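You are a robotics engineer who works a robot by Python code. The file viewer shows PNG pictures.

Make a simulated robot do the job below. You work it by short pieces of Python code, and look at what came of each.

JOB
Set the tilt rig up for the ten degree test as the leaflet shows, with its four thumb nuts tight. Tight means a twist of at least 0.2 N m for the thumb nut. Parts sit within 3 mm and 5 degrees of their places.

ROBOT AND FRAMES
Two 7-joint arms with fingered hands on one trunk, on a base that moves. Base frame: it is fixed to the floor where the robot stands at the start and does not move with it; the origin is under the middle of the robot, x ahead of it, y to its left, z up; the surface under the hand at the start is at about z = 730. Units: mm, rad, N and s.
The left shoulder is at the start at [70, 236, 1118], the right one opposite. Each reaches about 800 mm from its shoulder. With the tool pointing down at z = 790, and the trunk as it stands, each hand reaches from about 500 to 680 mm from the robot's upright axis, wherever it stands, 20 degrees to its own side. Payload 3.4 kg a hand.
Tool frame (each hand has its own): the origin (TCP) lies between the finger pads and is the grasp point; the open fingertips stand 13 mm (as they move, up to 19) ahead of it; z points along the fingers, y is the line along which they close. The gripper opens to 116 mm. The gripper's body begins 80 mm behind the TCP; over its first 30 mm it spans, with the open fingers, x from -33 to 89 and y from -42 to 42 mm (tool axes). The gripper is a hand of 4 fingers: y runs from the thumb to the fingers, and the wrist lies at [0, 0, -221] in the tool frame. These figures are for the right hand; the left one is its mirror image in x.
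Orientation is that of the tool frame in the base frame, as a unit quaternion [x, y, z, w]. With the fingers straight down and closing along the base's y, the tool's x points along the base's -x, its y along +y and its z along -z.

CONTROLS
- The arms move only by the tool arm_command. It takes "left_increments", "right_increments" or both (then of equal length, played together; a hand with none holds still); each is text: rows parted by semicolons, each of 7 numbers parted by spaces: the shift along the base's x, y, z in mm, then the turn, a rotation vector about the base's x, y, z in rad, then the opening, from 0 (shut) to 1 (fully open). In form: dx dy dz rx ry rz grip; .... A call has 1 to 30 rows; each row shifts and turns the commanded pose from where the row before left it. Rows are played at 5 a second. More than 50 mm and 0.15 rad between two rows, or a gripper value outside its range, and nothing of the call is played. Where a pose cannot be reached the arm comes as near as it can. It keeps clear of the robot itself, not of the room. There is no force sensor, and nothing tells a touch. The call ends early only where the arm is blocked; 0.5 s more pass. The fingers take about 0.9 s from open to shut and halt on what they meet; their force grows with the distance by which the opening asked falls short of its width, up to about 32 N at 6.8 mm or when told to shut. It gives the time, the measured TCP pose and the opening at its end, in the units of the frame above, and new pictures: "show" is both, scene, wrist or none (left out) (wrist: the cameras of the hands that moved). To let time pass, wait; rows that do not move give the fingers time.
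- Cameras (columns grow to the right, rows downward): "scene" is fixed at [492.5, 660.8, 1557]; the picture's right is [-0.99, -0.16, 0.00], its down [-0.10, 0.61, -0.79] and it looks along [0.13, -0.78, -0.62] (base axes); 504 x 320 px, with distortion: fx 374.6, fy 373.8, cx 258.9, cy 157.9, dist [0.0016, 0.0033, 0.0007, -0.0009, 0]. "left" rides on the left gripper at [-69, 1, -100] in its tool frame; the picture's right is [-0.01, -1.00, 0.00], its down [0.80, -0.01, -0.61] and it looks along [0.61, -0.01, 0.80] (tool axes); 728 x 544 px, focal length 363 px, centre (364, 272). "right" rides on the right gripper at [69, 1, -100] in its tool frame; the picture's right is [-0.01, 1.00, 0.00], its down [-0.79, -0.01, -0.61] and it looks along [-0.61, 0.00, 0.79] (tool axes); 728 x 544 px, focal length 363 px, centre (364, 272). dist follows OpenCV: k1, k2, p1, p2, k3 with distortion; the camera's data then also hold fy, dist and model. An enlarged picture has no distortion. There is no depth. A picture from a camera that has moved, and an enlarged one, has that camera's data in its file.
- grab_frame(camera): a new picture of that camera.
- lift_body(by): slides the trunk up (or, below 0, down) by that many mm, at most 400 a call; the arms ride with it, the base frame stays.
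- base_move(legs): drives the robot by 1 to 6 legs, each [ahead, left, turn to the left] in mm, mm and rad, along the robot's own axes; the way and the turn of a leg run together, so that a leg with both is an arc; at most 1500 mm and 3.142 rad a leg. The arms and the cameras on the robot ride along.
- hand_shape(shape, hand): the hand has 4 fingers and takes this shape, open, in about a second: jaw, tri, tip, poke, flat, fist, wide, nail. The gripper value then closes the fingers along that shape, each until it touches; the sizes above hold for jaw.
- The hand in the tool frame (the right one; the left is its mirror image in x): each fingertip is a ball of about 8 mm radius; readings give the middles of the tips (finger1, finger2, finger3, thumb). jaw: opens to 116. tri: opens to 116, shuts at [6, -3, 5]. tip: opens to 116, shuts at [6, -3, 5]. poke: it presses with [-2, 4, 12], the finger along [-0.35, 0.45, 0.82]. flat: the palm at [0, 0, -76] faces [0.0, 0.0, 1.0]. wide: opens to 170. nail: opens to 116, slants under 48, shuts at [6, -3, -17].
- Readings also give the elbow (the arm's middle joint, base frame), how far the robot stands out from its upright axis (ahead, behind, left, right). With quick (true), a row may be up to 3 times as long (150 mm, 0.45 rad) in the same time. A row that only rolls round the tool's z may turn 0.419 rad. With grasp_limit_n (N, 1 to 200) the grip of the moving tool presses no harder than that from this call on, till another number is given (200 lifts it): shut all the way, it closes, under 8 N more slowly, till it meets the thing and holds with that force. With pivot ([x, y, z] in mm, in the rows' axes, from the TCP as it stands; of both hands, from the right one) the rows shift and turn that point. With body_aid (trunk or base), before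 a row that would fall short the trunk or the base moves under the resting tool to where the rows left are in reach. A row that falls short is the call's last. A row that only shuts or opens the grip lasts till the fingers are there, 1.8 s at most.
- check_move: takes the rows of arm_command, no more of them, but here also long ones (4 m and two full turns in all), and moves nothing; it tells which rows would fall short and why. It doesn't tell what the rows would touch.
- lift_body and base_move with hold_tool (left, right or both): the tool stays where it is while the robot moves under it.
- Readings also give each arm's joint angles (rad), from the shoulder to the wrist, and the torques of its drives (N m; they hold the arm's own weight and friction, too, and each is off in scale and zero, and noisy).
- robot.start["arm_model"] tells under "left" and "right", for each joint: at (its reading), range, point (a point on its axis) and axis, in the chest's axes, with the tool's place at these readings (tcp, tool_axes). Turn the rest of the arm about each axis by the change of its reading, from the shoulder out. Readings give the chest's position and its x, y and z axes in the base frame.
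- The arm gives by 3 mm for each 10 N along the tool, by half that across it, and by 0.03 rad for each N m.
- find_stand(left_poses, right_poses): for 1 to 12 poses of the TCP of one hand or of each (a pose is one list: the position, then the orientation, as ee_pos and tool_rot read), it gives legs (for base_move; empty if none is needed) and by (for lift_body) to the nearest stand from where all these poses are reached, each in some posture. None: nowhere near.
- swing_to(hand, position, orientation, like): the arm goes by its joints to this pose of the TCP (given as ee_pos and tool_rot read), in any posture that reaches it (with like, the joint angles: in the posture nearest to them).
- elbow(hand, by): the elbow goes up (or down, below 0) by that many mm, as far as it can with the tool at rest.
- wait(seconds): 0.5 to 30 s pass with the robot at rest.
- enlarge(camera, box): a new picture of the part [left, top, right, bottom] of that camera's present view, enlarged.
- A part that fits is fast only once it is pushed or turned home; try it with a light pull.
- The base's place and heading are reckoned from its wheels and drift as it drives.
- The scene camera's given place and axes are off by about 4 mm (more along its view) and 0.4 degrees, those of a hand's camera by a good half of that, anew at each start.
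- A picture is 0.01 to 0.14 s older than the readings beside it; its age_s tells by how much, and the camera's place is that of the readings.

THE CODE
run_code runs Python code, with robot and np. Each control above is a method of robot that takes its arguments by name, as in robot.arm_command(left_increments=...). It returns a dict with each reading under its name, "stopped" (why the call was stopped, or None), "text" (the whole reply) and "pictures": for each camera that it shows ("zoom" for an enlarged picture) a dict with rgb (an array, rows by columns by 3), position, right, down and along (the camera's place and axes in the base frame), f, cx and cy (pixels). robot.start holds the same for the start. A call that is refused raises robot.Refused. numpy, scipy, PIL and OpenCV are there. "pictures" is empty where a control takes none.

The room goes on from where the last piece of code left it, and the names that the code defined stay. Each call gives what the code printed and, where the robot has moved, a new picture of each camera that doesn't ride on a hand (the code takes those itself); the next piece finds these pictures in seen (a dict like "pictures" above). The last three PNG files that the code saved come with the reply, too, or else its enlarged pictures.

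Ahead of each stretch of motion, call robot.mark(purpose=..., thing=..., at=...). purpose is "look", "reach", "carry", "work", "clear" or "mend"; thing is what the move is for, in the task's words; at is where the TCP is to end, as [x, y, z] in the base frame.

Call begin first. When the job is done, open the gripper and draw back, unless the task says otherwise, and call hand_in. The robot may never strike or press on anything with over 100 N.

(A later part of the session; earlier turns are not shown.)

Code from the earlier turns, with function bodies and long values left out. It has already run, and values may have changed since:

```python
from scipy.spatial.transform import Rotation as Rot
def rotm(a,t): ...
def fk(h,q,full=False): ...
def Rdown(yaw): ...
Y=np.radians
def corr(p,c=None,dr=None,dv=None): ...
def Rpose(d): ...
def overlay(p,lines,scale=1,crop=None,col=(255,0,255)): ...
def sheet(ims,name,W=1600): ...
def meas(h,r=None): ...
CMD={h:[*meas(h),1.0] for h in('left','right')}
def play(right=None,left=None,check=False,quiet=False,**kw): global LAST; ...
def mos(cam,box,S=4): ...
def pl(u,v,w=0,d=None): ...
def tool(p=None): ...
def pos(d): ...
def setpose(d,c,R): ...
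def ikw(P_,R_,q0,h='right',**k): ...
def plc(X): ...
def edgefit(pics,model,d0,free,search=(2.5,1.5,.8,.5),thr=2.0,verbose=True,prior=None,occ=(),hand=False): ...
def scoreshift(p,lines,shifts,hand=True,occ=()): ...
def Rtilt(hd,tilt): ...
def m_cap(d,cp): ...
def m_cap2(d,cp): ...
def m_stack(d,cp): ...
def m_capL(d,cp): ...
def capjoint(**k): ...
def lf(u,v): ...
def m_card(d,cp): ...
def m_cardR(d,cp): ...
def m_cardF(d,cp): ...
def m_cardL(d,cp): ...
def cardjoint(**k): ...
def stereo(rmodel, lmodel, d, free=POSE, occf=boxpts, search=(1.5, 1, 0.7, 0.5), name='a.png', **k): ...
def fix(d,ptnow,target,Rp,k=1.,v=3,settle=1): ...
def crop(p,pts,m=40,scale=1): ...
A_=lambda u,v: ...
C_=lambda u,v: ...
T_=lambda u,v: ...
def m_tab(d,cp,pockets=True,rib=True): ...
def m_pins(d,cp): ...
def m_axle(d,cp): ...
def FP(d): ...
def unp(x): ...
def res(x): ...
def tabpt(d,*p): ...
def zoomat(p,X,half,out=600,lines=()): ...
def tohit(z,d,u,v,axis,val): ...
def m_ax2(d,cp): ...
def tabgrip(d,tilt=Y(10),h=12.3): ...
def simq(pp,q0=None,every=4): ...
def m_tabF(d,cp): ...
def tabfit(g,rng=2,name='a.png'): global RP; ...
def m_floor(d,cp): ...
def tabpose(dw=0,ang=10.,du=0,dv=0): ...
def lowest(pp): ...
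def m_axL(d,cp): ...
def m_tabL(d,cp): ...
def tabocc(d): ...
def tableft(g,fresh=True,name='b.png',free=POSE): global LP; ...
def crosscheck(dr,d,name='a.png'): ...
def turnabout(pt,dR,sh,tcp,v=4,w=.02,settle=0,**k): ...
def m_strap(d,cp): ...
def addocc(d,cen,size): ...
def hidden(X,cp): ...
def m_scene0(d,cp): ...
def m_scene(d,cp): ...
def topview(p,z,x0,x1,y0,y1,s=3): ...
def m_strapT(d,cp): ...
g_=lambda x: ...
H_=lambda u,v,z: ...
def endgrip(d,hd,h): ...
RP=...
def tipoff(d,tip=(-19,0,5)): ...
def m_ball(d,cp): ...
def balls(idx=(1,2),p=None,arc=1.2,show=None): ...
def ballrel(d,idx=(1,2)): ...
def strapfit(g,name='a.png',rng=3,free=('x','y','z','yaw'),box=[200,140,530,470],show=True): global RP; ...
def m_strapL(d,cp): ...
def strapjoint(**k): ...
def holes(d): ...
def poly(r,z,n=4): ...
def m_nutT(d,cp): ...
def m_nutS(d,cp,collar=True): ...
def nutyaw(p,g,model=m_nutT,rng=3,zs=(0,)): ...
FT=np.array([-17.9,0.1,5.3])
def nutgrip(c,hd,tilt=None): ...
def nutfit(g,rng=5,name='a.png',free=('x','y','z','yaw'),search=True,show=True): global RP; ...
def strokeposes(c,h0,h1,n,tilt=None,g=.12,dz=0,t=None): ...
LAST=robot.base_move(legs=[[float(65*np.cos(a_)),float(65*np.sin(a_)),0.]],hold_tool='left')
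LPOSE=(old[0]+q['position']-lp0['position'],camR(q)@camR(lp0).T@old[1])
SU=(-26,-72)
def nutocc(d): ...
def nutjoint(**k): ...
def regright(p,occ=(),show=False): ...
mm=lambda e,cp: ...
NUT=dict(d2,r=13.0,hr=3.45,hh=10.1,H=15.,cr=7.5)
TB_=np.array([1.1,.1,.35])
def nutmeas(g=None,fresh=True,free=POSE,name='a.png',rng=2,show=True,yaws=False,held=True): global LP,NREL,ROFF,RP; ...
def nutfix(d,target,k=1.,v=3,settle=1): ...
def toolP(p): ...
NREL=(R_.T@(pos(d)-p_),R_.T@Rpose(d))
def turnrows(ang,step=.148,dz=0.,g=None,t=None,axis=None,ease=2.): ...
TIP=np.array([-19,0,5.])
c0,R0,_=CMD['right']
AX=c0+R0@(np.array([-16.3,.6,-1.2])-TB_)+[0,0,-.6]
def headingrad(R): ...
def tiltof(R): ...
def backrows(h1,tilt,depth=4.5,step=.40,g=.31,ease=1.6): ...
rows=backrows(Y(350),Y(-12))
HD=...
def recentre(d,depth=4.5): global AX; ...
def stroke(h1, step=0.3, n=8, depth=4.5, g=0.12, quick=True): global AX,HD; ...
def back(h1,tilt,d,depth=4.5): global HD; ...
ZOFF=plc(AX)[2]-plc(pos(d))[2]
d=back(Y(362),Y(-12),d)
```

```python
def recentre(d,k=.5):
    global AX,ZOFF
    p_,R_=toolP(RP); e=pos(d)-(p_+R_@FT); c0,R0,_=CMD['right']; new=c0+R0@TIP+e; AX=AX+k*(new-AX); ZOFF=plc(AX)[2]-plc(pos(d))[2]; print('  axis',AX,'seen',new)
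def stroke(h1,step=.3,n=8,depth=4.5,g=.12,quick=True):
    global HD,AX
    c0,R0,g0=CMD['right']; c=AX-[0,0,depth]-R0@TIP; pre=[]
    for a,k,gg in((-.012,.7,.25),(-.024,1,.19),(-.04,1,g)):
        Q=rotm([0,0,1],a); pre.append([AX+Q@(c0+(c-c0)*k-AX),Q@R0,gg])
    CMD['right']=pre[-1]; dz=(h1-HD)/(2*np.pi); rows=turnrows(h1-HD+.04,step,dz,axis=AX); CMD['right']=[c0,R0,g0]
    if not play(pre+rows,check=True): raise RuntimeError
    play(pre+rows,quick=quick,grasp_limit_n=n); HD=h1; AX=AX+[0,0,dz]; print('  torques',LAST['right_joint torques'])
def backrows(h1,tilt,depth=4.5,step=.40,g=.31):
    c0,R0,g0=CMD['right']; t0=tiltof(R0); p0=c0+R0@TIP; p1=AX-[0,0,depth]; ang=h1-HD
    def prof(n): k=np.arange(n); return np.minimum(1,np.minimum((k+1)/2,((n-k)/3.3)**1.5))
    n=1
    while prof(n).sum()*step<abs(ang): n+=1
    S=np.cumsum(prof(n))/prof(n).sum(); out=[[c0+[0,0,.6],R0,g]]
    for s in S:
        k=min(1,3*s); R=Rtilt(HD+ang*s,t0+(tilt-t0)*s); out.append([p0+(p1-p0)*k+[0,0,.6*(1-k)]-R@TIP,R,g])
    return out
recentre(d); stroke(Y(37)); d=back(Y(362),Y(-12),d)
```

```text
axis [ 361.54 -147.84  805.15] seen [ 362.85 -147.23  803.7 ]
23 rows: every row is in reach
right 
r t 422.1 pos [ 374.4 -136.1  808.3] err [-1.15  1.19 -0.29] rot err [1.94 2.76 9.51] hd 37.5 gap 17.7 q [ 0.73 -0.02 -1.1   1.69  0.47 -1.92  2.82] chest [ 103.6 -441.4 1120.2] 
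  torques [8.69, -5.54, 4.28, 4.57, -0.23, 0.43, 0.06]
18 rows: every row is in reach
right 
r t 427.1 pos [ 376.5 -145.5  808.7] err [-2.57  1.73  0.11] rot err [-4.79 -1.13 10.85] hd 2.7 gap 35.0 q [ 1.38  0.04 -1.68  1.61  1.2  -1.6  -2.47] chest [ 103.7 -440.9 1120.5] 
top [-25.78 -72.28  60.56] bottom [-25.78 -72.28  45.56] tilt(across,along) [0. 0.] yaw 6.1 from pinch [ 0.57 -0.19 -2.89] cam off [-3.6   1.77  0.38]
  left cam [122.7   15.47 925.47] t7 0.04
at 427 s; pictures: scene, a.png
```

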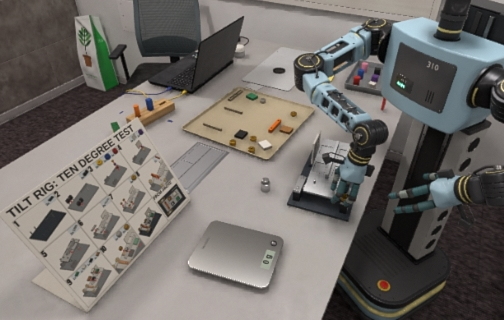

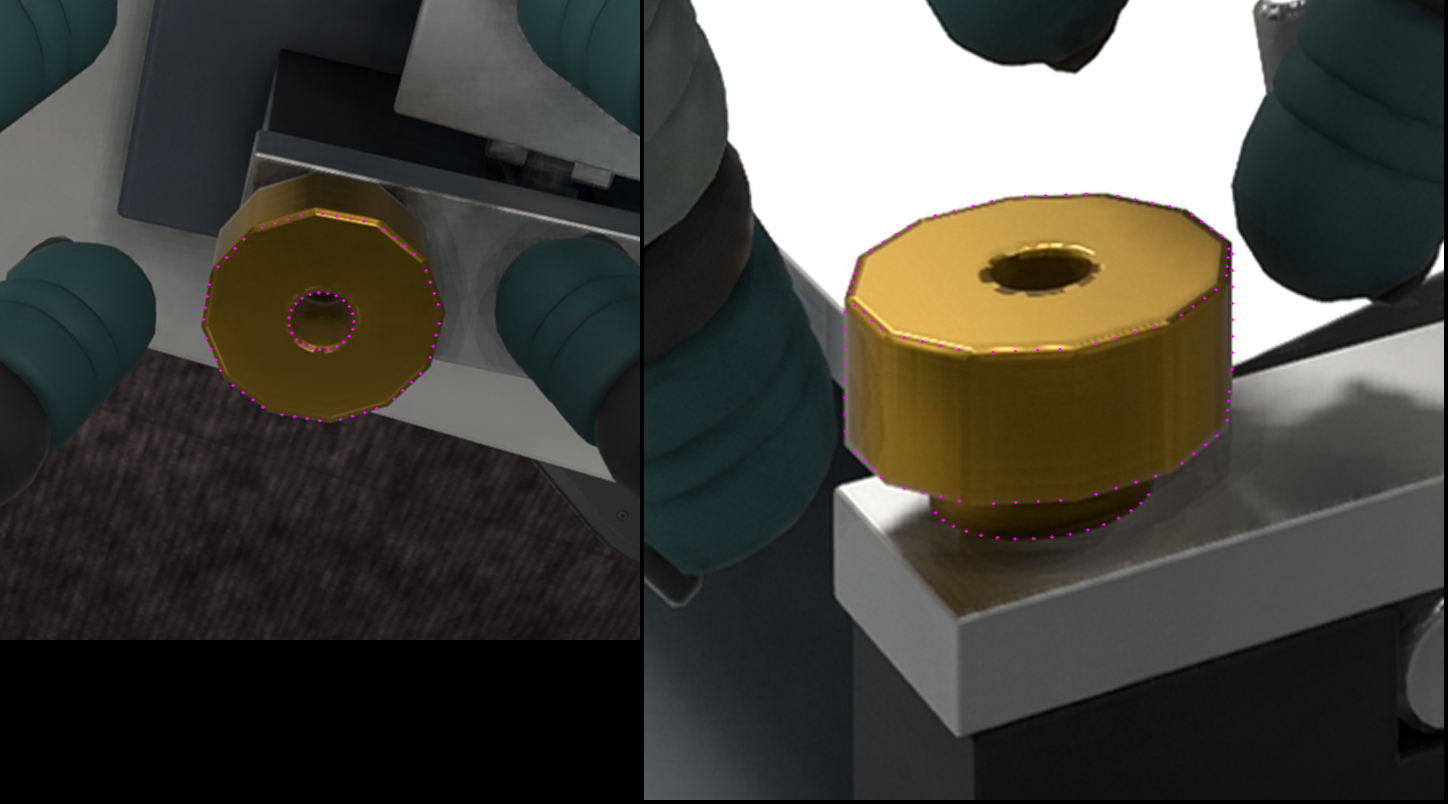

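```python
recentre(d); stroke(Y(35)); d=back(Y(366),Y(-12),d)
```

```text
axis [ 361.82 -147.74  803.45] seen [ 362.1  -147.63  802.64]
23 rows: every row is in reach
right 
r t 432.2 pos [ 375.5 -136.7  808.4] err [-0.69  0.97  1.52] rot err [-1.93  0.51  8.33] hd 35.5 gap 18.1 q [ 0.73 -0.02 -1.1   1.69  0.48 -1.93  2.86] chest [ 103.8 -440.8 1118. ] 
  torques [9.31, -5.17, 3.88, 3.98, -0.28, -0.09, 0.09]
18 rows: every row is in reach
right 
r t 437.0 pos [ 377.4 -145.9  808. ] err [-1.87  0.    1.12] rot err [-0.33 -1.27 13.92] hd 6.8 gap 35.8 q [ 1.38  0.05 -1.68  1.62  1.19 -1.58 -2.54] chest [ 104.  -441.4 1120.6] 
top [-25.7  -72.33  59.66] bottom [-25.7  -72.33  44.66] tilt(across,along) [0. 0.] yaw 18.1 from pinch [-0.91 -1.43 -3.1 ] cam off [-2.41  1.27  0.46]
  left cam [122.59  15.44 925.5 ] t7 0.01
at 437 s; pictures: scene, a.png
```

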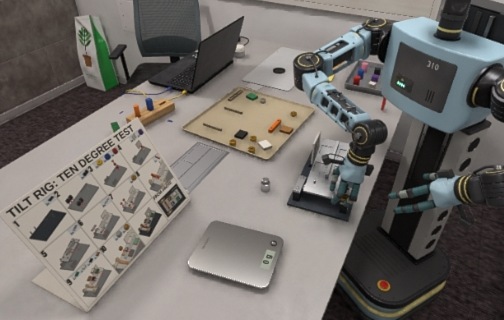

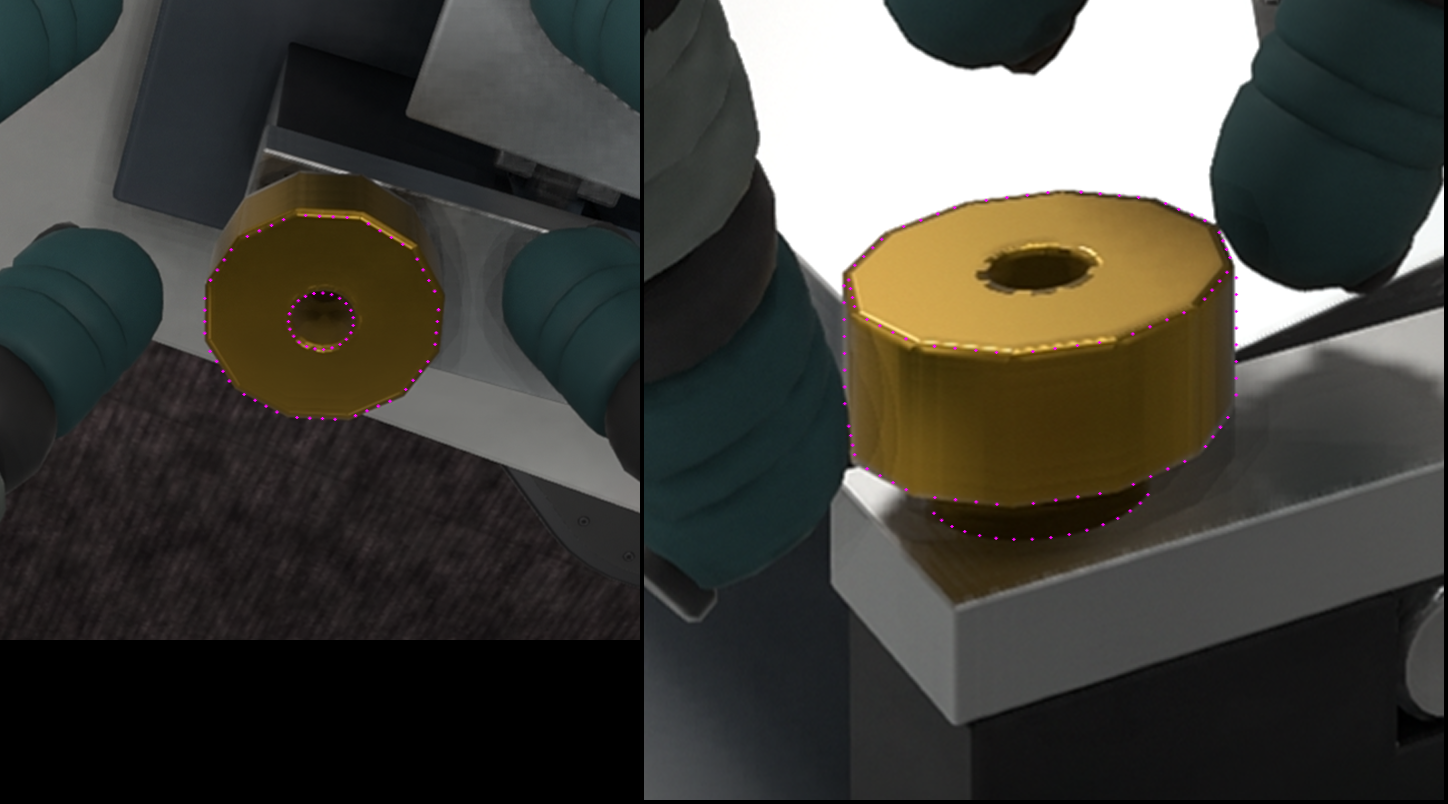

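```python
def nutrel(g=None,show=False,search=False):
    # the nut in the hand, from the hand camera only
    global RP,NREL
    RP=mos('right',[290,230,440,370],6); p_,R_=tool(RP)
    g=setpose(NUT,p_+R_@NREL[0],R_@NREL[1]); g=setpose(g,pos(g),rotm([0,0,1],g['yaw'])); q=corr(RP); best=(-1,)
    G2=np.array([[a,b_,0] for a in np.arange(-2.4,2.41,.3) for b_ in np.arange(-2.4,2.41,.3)])
    for y in np.arange(-15,15,2.):
        e=dict(g,yaw=g['yaw']+Y(y)); s=scoreshift(RP,m_nutT(e,q['position']),G2)
        if s.max()>best[0]: best=(s.max(),setpose(e,pos(e)+G2[s.argmax()],Rpose(e)))
    d=edgefit([RP],m_nutT,best[1],['x','y','z','yaw'],search=(.6,.5,.4),thr=1,hand=True,verbose=False,prior=dict(z=.5))
    NREL=(R_.T@(pos(d)-p_),R_.T@Rpose(d)); h=headingrad(R_); pm,Rm=meas('right')
    print('cmd hd %.1f'%np.degrees(HD),'nut-hand %.1f'%((np.degrees(d['yaw']-h))%30-15),'from pinch',Rdown(h).T@(pos(d)-p_-R_@FT),'t5-7',LAST['right_joint torques'][4:],'rot err z %.1f'%(Rot.from_matrix(Rm@CMD['right'][1].T).as_rotvec()[2]*1e3),'tips',np.array(LAST['right_fingertips'])[1:3].ravel())
    if show: sheet([overlay(RP,m_nutT(d,q['position']),.8)],show)
    return d
def more(deg,n,step=.12,g=None):
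    global HD,AX
    rows=turnrows(-Y(deg),step,-deg/360*0,axis=AX,g=g,ease=1.2); play(rows,grasp_limit_n=n,quiet=True); HD-=Y(deg)
recentre(d); stroke(Y(166),depth=5.2); NREL=(FT+[1.,0,-5],NREL[1]); N=nutrel(show='a.png')
more(25,16,g=.08); N=nutrel(show='b.png')
```

```text
axis [ 361.28 -147.08  801.84] seen [ 360.75 -146.42  801.14]
16 rows: every row is in reach
right 
r t 440.8 pos [ 343.7 -141.2  805.4] err [-0.56  1.63  0.48] rot err [-5.19 -3.06  7.06] hd 166.4 gap 17.1 q [ 1.    0.13 -1.27  1.59  1.16 -1.64  0.7 ] chest [ 103.6 -439.8 1119.2] 
  torques [10.28, -1.77, 6.14, 3.5, 0.05, 0.09, 0.08]
cmd hd 166.0 nut-hand -10.3 from pinch [ 1.01 -1.06 -5.06] t5-7 [0.05, 0.09, 0.08] rot err z 7.1 tips [-19.1  15.5   4.3 -19.  -18.    4.6]
cmd hd 141.0 nut-hand 10.1 from pinch [ 0.6  -1.18 -5.14] t5-7 [-0.24, 0.71, 0.07] rot err z 2.6 tips [-19.1  15.5   4.3 -19.  -18.    4.6]
at 445 s; pictures: scene, a.png, b.png
```

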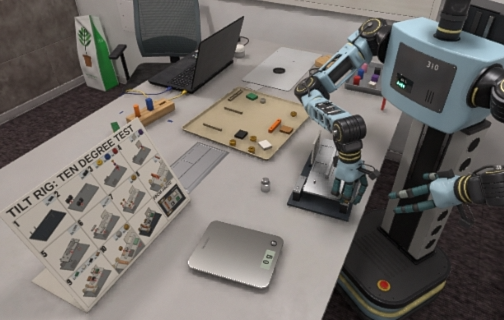

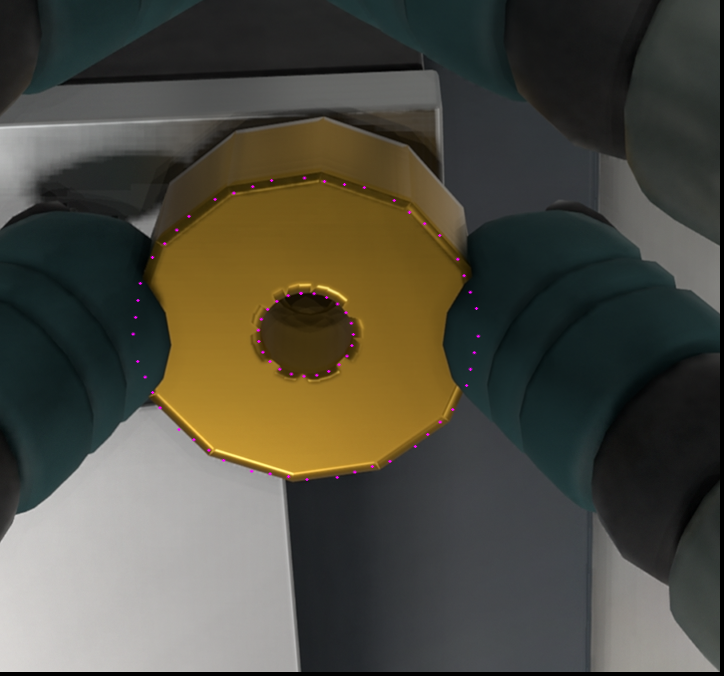

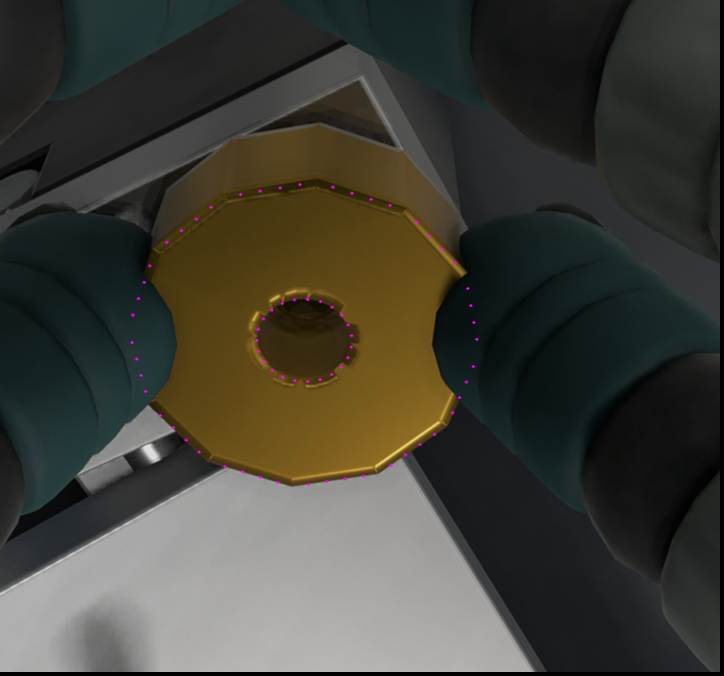

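```python
def t7(): return LAST['right_joint torques'][6]
for i in range(3):
    r0=np.degrees(Rot.from_matrix(NREL[1]).as_euler('ZYX')[0]); more(25,16); N=nutrel(show='abc'[i]+'.png')
    if t7()>.16 or abs((np.degrees(Rot.from_matrix(NREL[1]).as_euler('ZYX')[0])-r0+15)%30-15)>3: break
```

```text
cmd hd 116.0 nut-hand 11.9 from pinch [ 0.43 -1.05 -5.22] t5-7 [-0.23, 0.88, 0.15] rot err z 7.1 tips [-19.1  15.5   4.3 -19.  -18.    4.6]
cmd hd 91.0 nut-hand -14.7 from pinch [ 0.21 -0.41 -5.27] t5-7 [-0.01, 0.92, 0.26] rot err z 11.1 tips [-19.1  15.5   4.3 -19.4 -16.7   3.5]
at 455 s; pictures: scene, a.png, b.png
```

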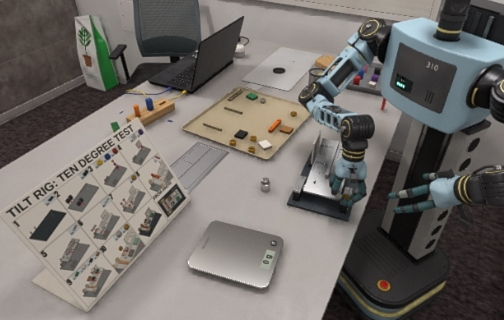

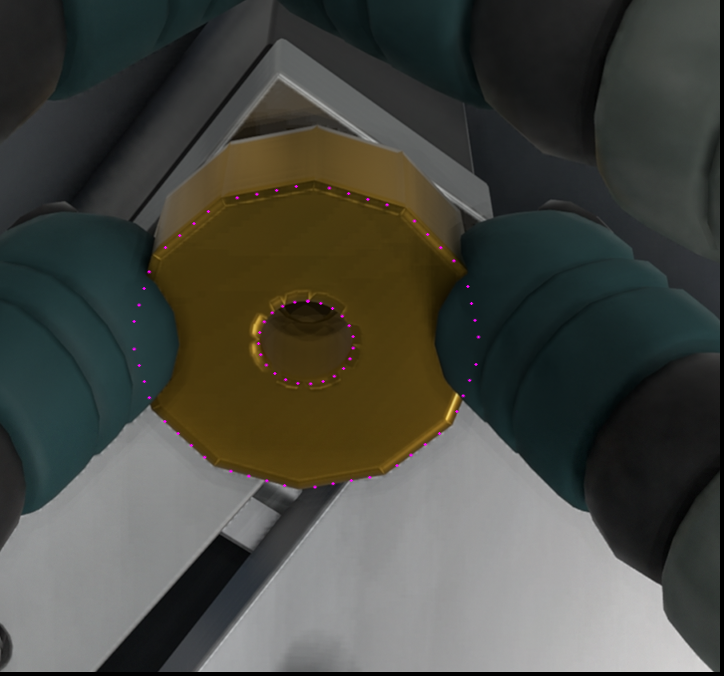

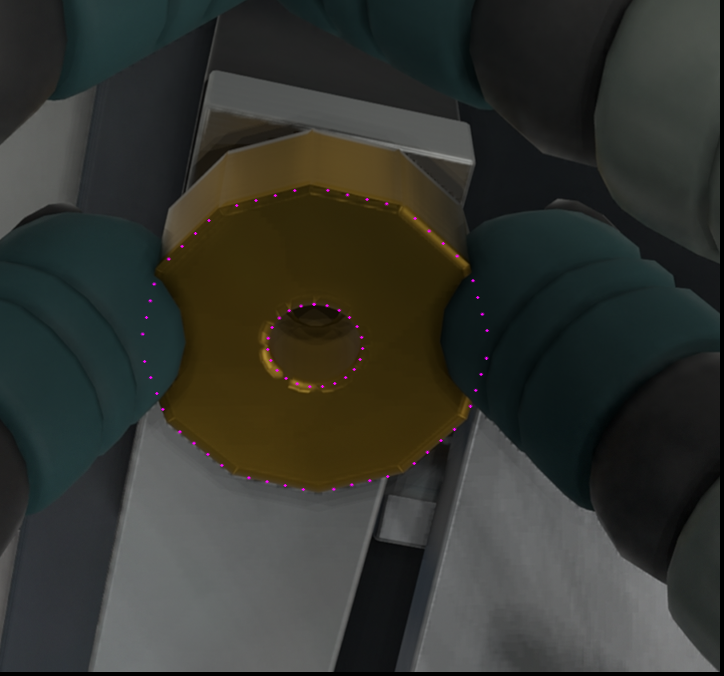

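```python
for i in range(2):
    more(20,22,step=.1,g=.05); N=nutrel(show='abc'[i]+'.png')
    if t7()>.43: break
```

```text
cmd hd 71.0 nut-hand -12.5 from pinch [ 0.41 -0.38 -5.26] t5-7 [-1.01, 0.21, 0.27] rot err z 18.2 tips [-19.1  15.5   4.3 -19.4 -16.7   3.5]
cmd hd 51.0 nut-hand 0.0 from pinch [-3.49 -0.32 -5.19] t5-7 [0.98, -0.68, 0.09] rot err z 7.1 tips [-19.1  15.5   4.3 -19.1 -15.9   4.1]
at 466 s; pictures: scene, a.png, b.png
```

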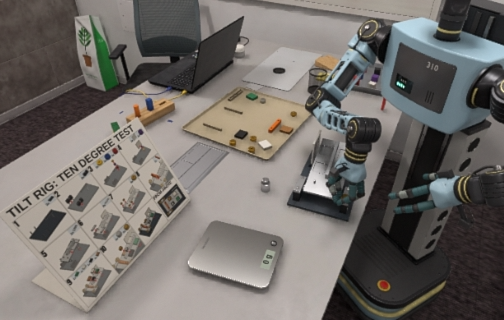

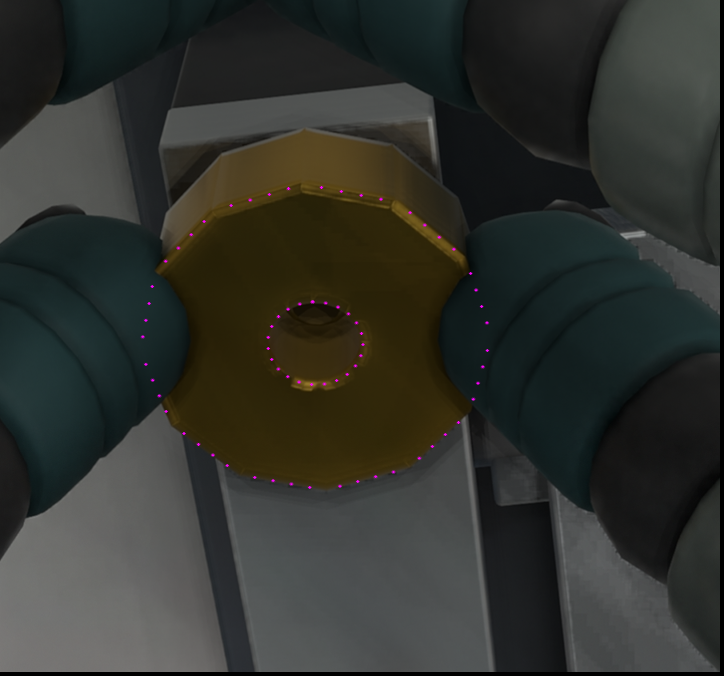

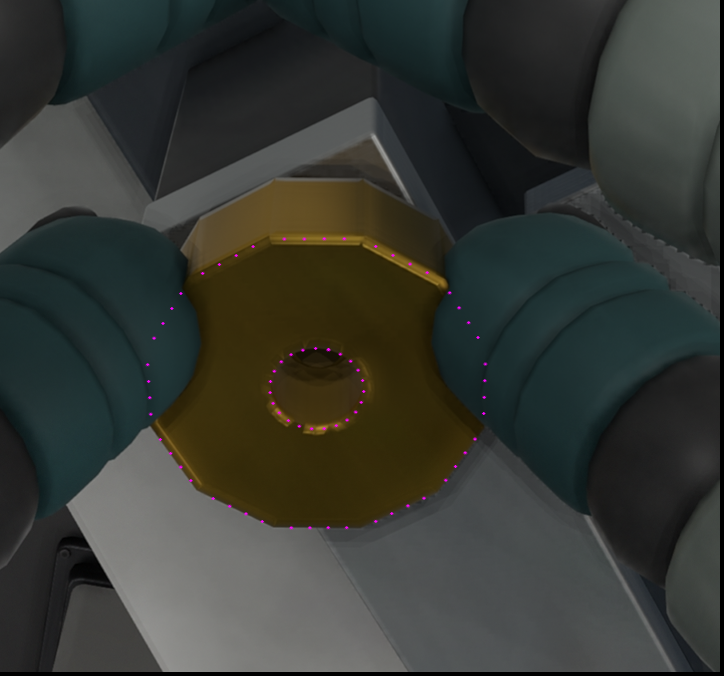

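```python
def twist(q,tau,t=np.array([-19,0,5.])):
    x,R,Pp,Ax=fk('right',np.array(q,float),True); A=np.array(Ax[4:7]); M=np.linalg.solve(A,np.array(tau[-3:],float)); r=R@(t+[0,0,221]); r/=np.linalg.norm(r)
    return M@r/abs(r[2]),R.T@M
qa_=np.array([1.,.13,-1.27,1.59,1.16,-1.64,.7]); qb_=np.array(LAST['right_joint angles']); print(qb_)
for h,tau in((166,(.05,.09,.08)),(141,(-.24,.71,.07)),(116,(-.23,.88,.15)),(91,(-.01,.92,.26)),(71,(-1.01,.21,.27)),(51,(.98,-.68,.09))):
    s=(166-h)/115; q=qa_+(qb_-qa_)*s; R=Rtilt(Y(h),Y(-12)); q,e=ikw(AX-[0,0,5]-R@TIP,R,q); print(h,q,*twist(q,tau))
print('free',twist([1.304,.805,-1.41,1.642,1.239,-1.869,-2.002],(-.13,-.21,.04)),twist([1.33,.03,-1.64,1.57,1.19,-1.66,-2.29],(-.05,-.18,.05)))
for q,tau in(([.66,-.08,-1.1,1.69,.26,-2.,3.01],(-.51,-.21,.06)),([.72,-.02,-1.09,1.7,.46,-1.93,2.82],(-.52,-.27,.05)),([.73,-.02,-1.1,1.69,.47,-1.92,2.82],(-.23,.43,.06)),([.73,-.02,-1.1,1.69,.48,-1.93,2.86],(-.28,-.09,.09))): print('running',*twist(q,tau))
d=nutmeas(setpose(d,pl(*SU,58.9),np.eye(3)),held=False,yaws=True,free=['x','y','z','yaw']); print(LPOSE[0])
```

```text
[ 0.77  0.03 -1.13  1.71  0.56 -1.84  2.62]
166 [ 1.    0.14 -1.26  1.6   1.16 -1.63  0.7 ] 0.08315295220055653 [-0.03  0.1   0.08]
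141 [ 0.92  0.14 -1.21  1.66  1.03 -1.64  1.13] 0.11398796891592951 [-0.52  0.54  0.07]
116 [ 0.87  0.14 -1.18  1.71  0.88 -1.66  1.56] 0.17010884218146044 [-0.23  0.88  0.15]
91 [ 0.82  0.11 -1.16  1.73  0.75 -1.71  1.98] 0.22825848429266957 [0.39 0.83 0.26]
71 [ 0.79  0.08 -1.14  1.73  0.65 -1.78  2.31] 0.32035185280638173 [-0.58  0.81  0.27]
51 [ 0.76  0.04 -1.13  1.71  0.56 -1.85  2.63] 0.09709882731409818 [-0.08 -1.24  0.09]
free (np.float64(0.039180732250561165), array([0.02, 0.24, 0.04])) (np.float64(0.05739052943690239), array([-0.08,  0.17,  0.05]))
running 0.08545264432000638 [-0.28  0.5   0.06]
running 0.08631751736773147 [-0.43  0.42  0.05]
running 0.031821103262489034 [0.34 0.35 0.06]
running 0.10393295240407718 [-0.16  0.23  0.09]
top [-25.67 -71.77  59.  ] bottom [-25.67 -71.77  44.  ] tilt(across,along) [0. 0.] yaw 3.9 from pinch [-3.96 -0.3  -4.61] cam off [-1.07  1.21 -0.92]
[123.21  15.65 926.03]
at 478 s; pictures: a.png
```

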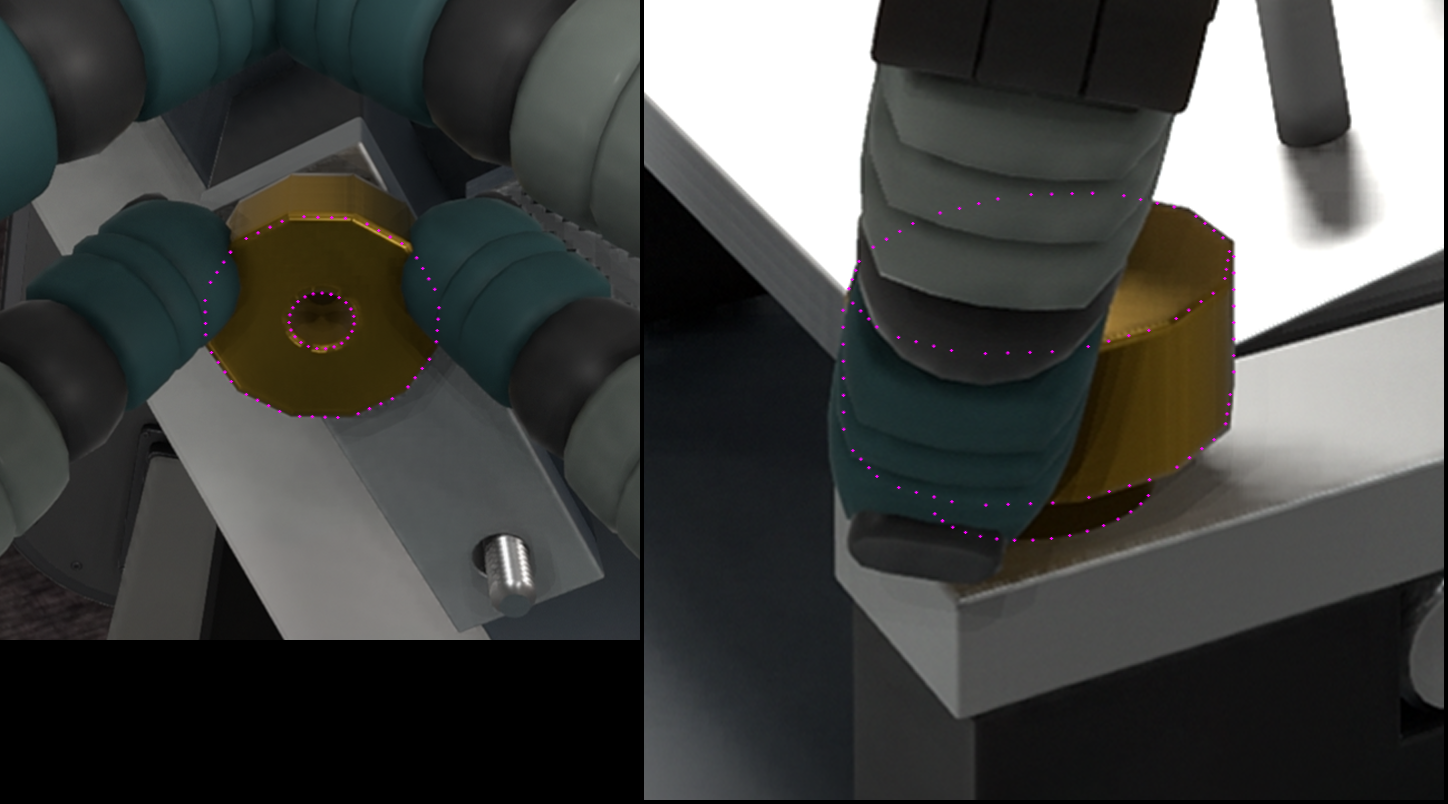

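```python
d=back(Y(140),Y(-12),d,depth=5.)
```

```text
7 rows: every row is in reach
right 
r t 482.8 pos [ 347.7 -133.8  807.8] err [-0.14  2.    2.68] rot err [-4.08 -3.55  8.93] hd 140.5 gap 36.0 q [ 0.95  0.14 -1.23  1.65  1.04 -1.63  1.15] chest [ 104.  -440.5 1119.1] 
top [-25.82 -72.31  59.39] bottom [-25.82 -72.31  44.39] tilt(across,along) [0. 0.] yaw 5.0 from pinch [ 0.2  -2.63 -3.54] cam off [ 0.18  0.96 -1.7 ]
  left cam [122.9   15.34 926.06] t7 0.01
at 483 s; pictures: scene, a.png
```

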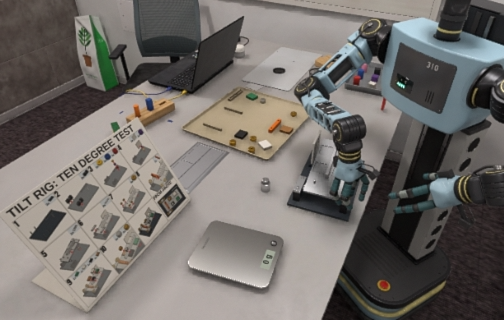

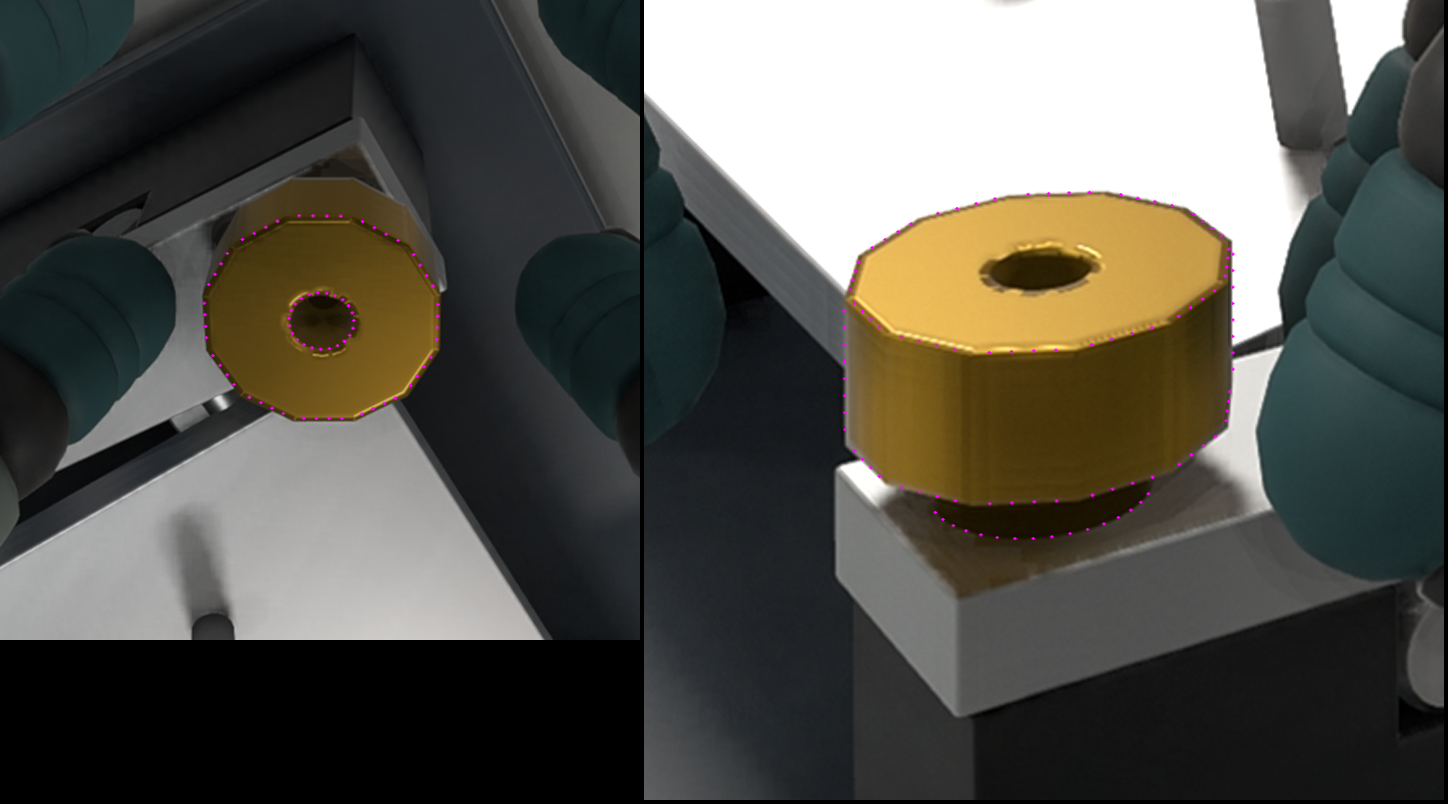

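```python
def tw():
    T,M=twist(LAST['right_joint angles'],LAST['right_joint torques']); print('  twist %.2f'%T,'moments',M); return T
def firm(depth=5.,n=30):
    c0,R0,g0=CMD['right']; c=AX-[0,0,depth]-R0@TIP
    play([[c0+(c-c0)*.6+[0,0,.3],R0,.28],[c,R0,.24],[c+[0,0,.6],R0,.19],[c,R0,.13],[c+[0,0,.6],R0,.05]],grasp_limit_n=n,quiet=True)
recentre(d,.9); T0=tw(); firm(); tw(); more(24,30,step=.1); T1=tw(); N=nutrel(show='a.png'); print(LAST['clock'])
```

```text
axis [ 359.64 -148.79  799.97] seen [ 359.46 -148.98  799.83]
  twist 0.00 moments [0.1  0.22 0.01]
  twist 0.07 moments [-0.07 -1.41  0.06]
  twist 0.06 moments [ 0.41 -2.16  0.09]
cmd hd 116.0 nut-hand -7.0 from pinch [-2.56  0.35 -3.58] t5-7 [0.41, -2.16, 0.09] rot err z 21.4 tips [-18.5  17.3   3.7 -18.5 -14.8   3.3]
495.4
at 498 s; pictures: scene, a.png
```

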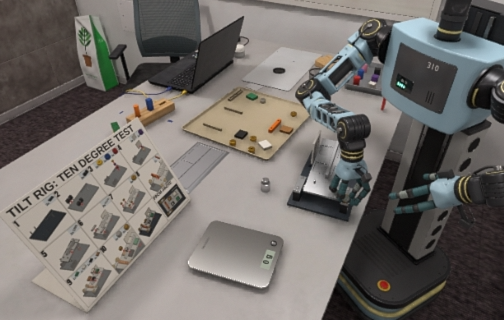

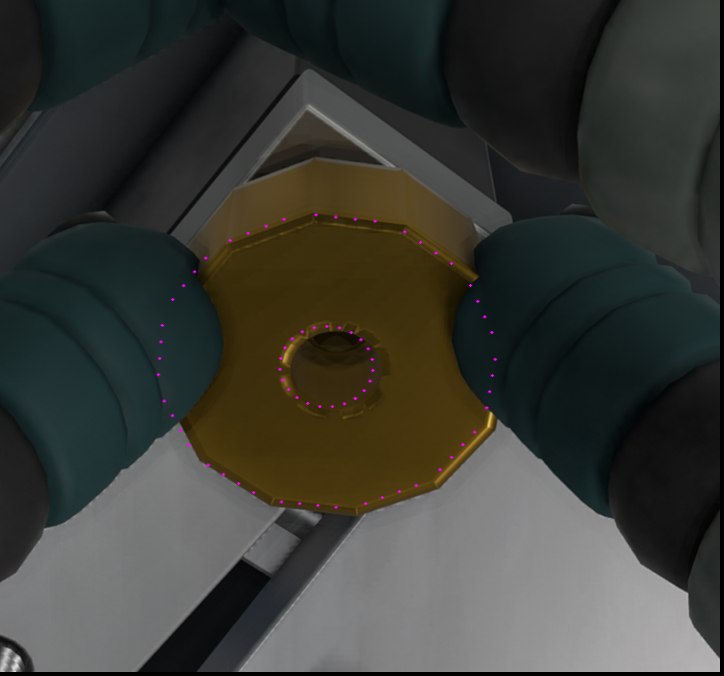

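```python
robot.mark(purpose='mend',thing='thumb nut',at=list(map(float,CMD['right'][0])))
d=back(Y(140),Y(-12),d,depth=5.); tw()
```

```text
4 rows: every row is in reach
right 
r t 500.6 pos [ 344.5 -135.   806.8] err [-1.7   2.51  2.99] rot err [-2.72  0.19  9.07] hd 140.5 gap 36.5 q [ 0.95  0.14 -1.24  1.66  1.05 -1.62  1.17] chest [ 104.9 -441.3 1117.5] 
top [-25.81 -72.33  59.4 ] bottom [-25.81 -72.33  44.4 ] tilt(across,along) [0. 0.] yaw 3.0 from pinch [-1.36  0.68 -4.29] cam off [ 0.73  0.07 -0.67]
  left cam [122.76  15.38 926.12] t7 0.0
  twist -0.01 moments [ 0.06  0.23 -0.  ]
at 501 s; pictures: scene, a.png
```

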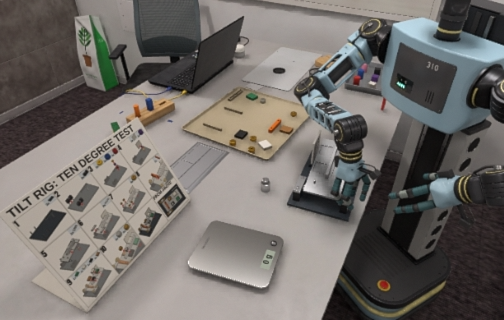

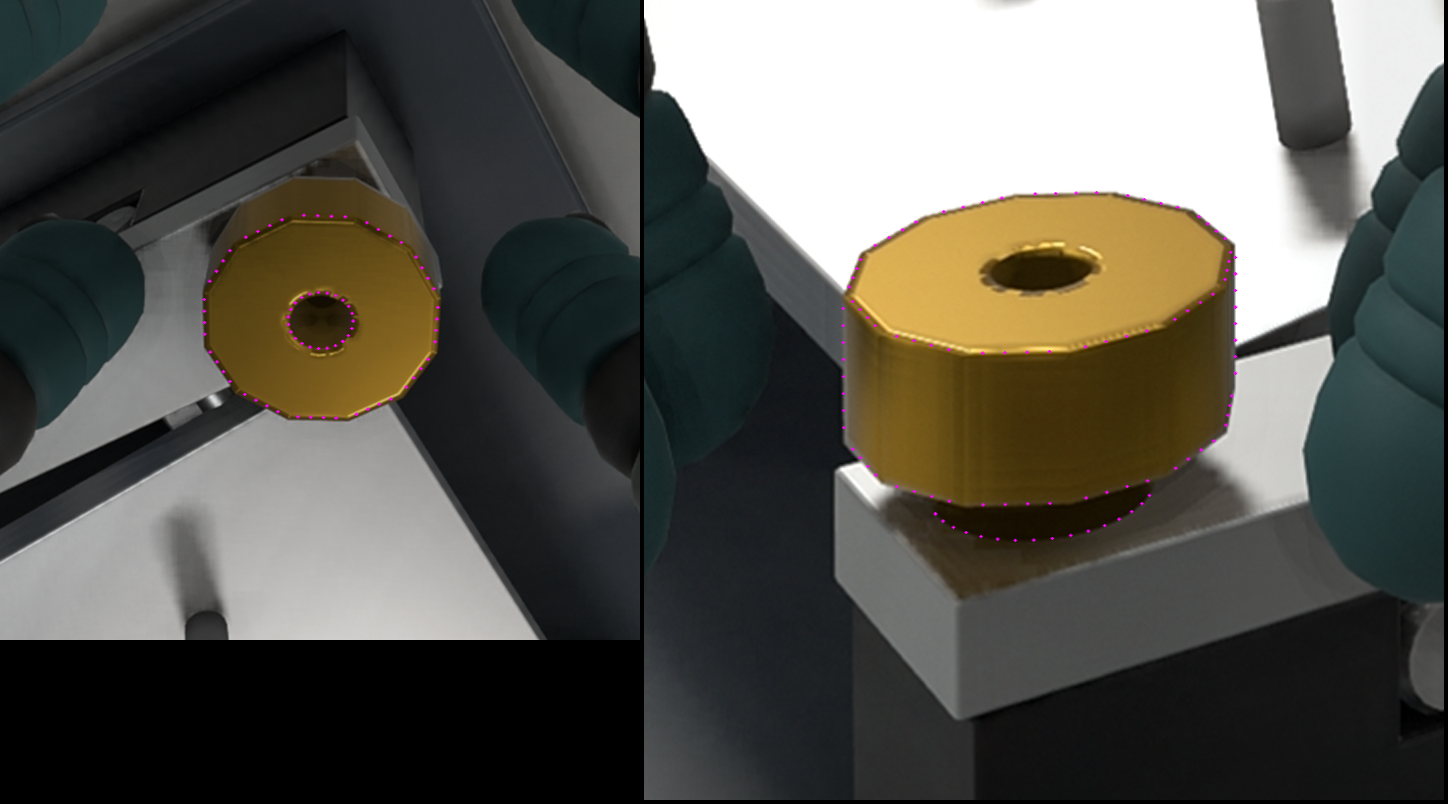

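```python
def nudge(across,along=0,down=0,g=None,settle=0,**k):
    global AX
    v=Rdown(HD)@[across,along,down]; c0,R0,g0=CMD['right']; g=g0 if g is None else g
    play([[c0+v*.6,R0,g],[c0+v,R0,g]]+[[c0+v,R0,g]]*settle,quiet=True,**k); AX=AX+v
recentre(d,1.); AX=AX+Rdown(HD)@[-.4,0,0]
c0,R0,g0=CMD['right']; c=AX-[0,0,5]-R0@TIP
play([[c0+(c-c0)*.6,R0,.28],[c,R0,.25]],quiet=True); d=nutmeas(d,held=False,rng=.8,free=['x','y','z','yaw'],show=False); N=nutrel(show='a.png'); tw()
```

```text
axis [ 361.13 -149.13  799.26] seen [ 361.13 -149.13  799.26]
top [-25.85 -72.36  59.36] bottom [-25.85 -72.36  44.36] tilt(across,along) [0. 0.] yaw 3.7 from pinch [ 1.17  0.26 -5.98] cam off [-0.64  0.82 -0.75]
cmd hd 140.0 nut-hand -1.7 from pinch [ 1.22  0.31 -6.39] t5-7 [0.12, 0.18, 0.07] rot err z 7.2 tips [-18.8  24.2   4.9 -18.8 -22.8   6. ]
  twist 0.07 moments [0.04 0.21 0.07]
at 502 s; pictures: scene, a.png
```

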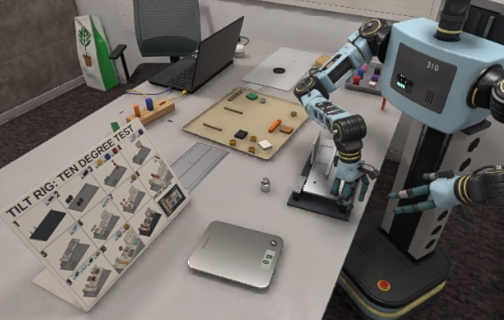

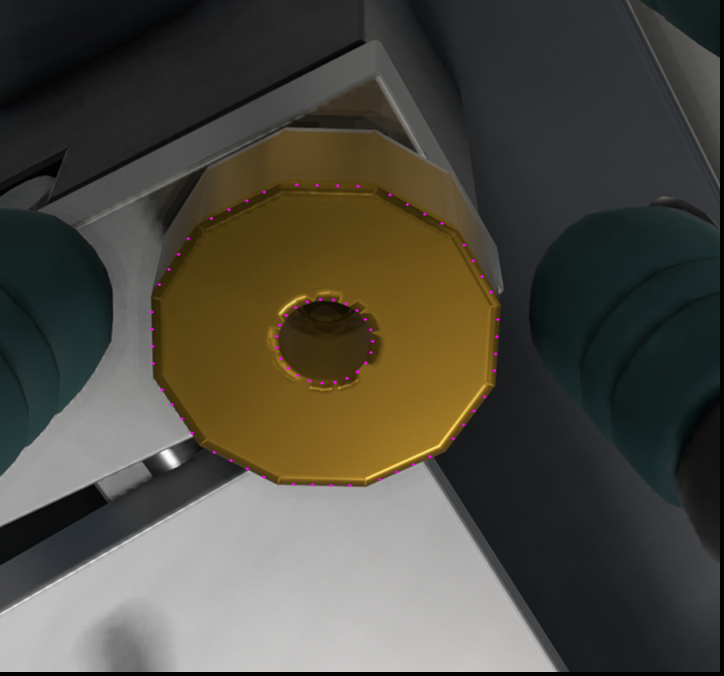

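```python
nudge(.7,.2,-.3,g=.22); c0,R0,_=CMD['right']
play([[c0,R0,.10]],grasp_limit_n=14,quiet=True); tw(); N=nutrel(show='a.png')
```

```text
twist 0.05 moments [0.17 0.15 0.06]
cmd hd 140.0 nut-hand -1.3 from pinch [ 0.92  0.27 -6.5 ] t5-7 [0.21, 0.07, 0.06] rot err z 8.9 tips [-19.   17.4   5.5 -19.4 -16.4   3.3]
at 504 s; pictures: scene, a.png
```

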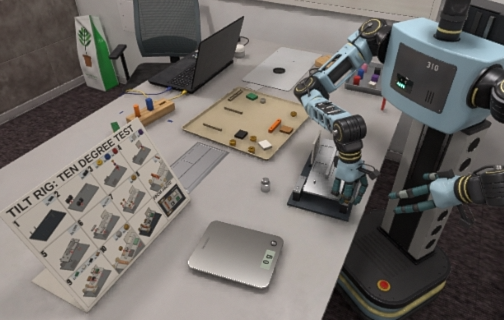

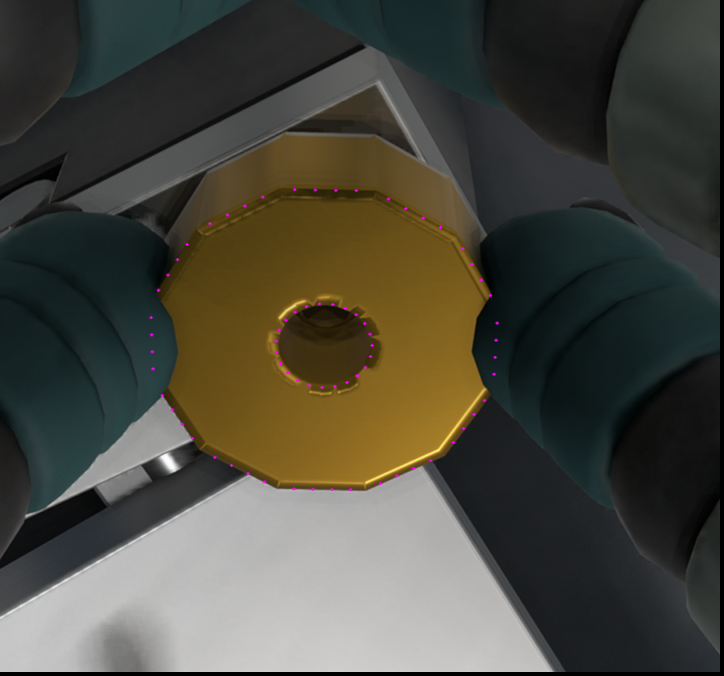

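```python
FT=FT+[.8,.2,0]
c0,R0,_=CMD['right']; play([[c0,R0,.03]],grasp_limit_n=32,quiet=True); tw()
more(10,32,step=.09); T1=tw(); N=nutrel(show='a.png')
```

```text
twist 0.12 moments [ 0.13 -0.71  0.13]
  twist 0.15 moments [-0.04 -1.62  0.15]
cmd hd 130.0 nut-hand 7.4 from pinch [-3.79  0.1  -6.25] t5-7 [-0.44, -1.56, 0.15] rot err z 18.5 tips [-18.9  16.7   3.9 -20.1 -15.    4.1]
at 513 s; pictures: scene, a.png
```

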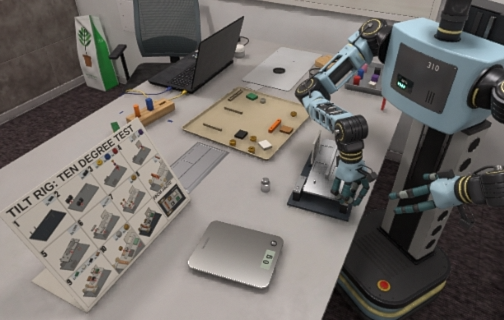

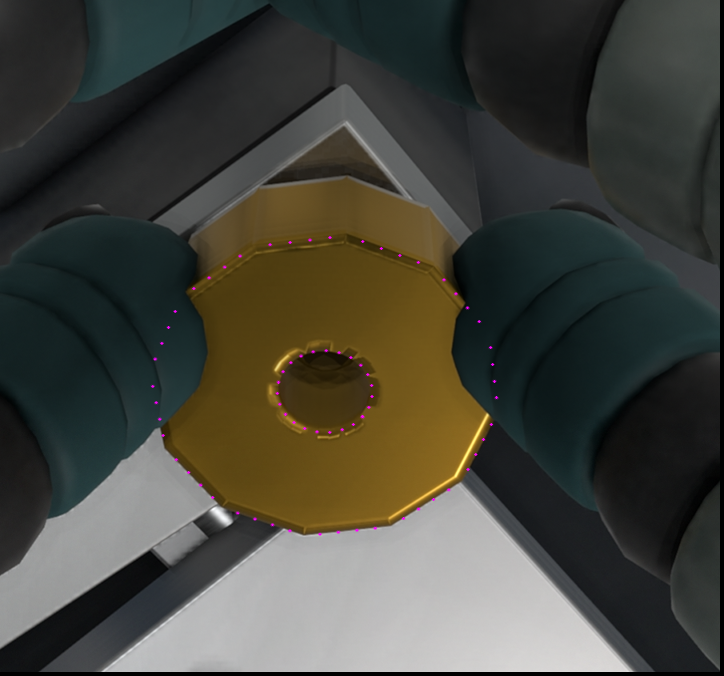

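```python
AX0=AX.copy(); d=back(Y(144),Y(-12),d,depth=5.)
```

```text
3 rows: every row is in reach
right 
r t 517.4 pos [ 346.  -137.   803.6] err [-0.83  1.48  0.2 ] rot err [-3.41  2.08  7.49] hd 144.4 gap 36.2 q [ 0.95  0.14 -1.24  1.65  1.06 -1.62  1.09] chest [ 104.5 -441.5 1119. ] 
top [-25.84 -72.42  59.41] bottom [-25.84 -72.42  44.41] tilt(across,along) [0. 0.] yaw 2.7 from pinch [ 0.35 -0.29 -5.89] cam off [ 0.6   0.79 -0.14]
  left cam [122.84  15.37 925.94] t7 0.05
at 517 s; pictures: scene, a.png
```

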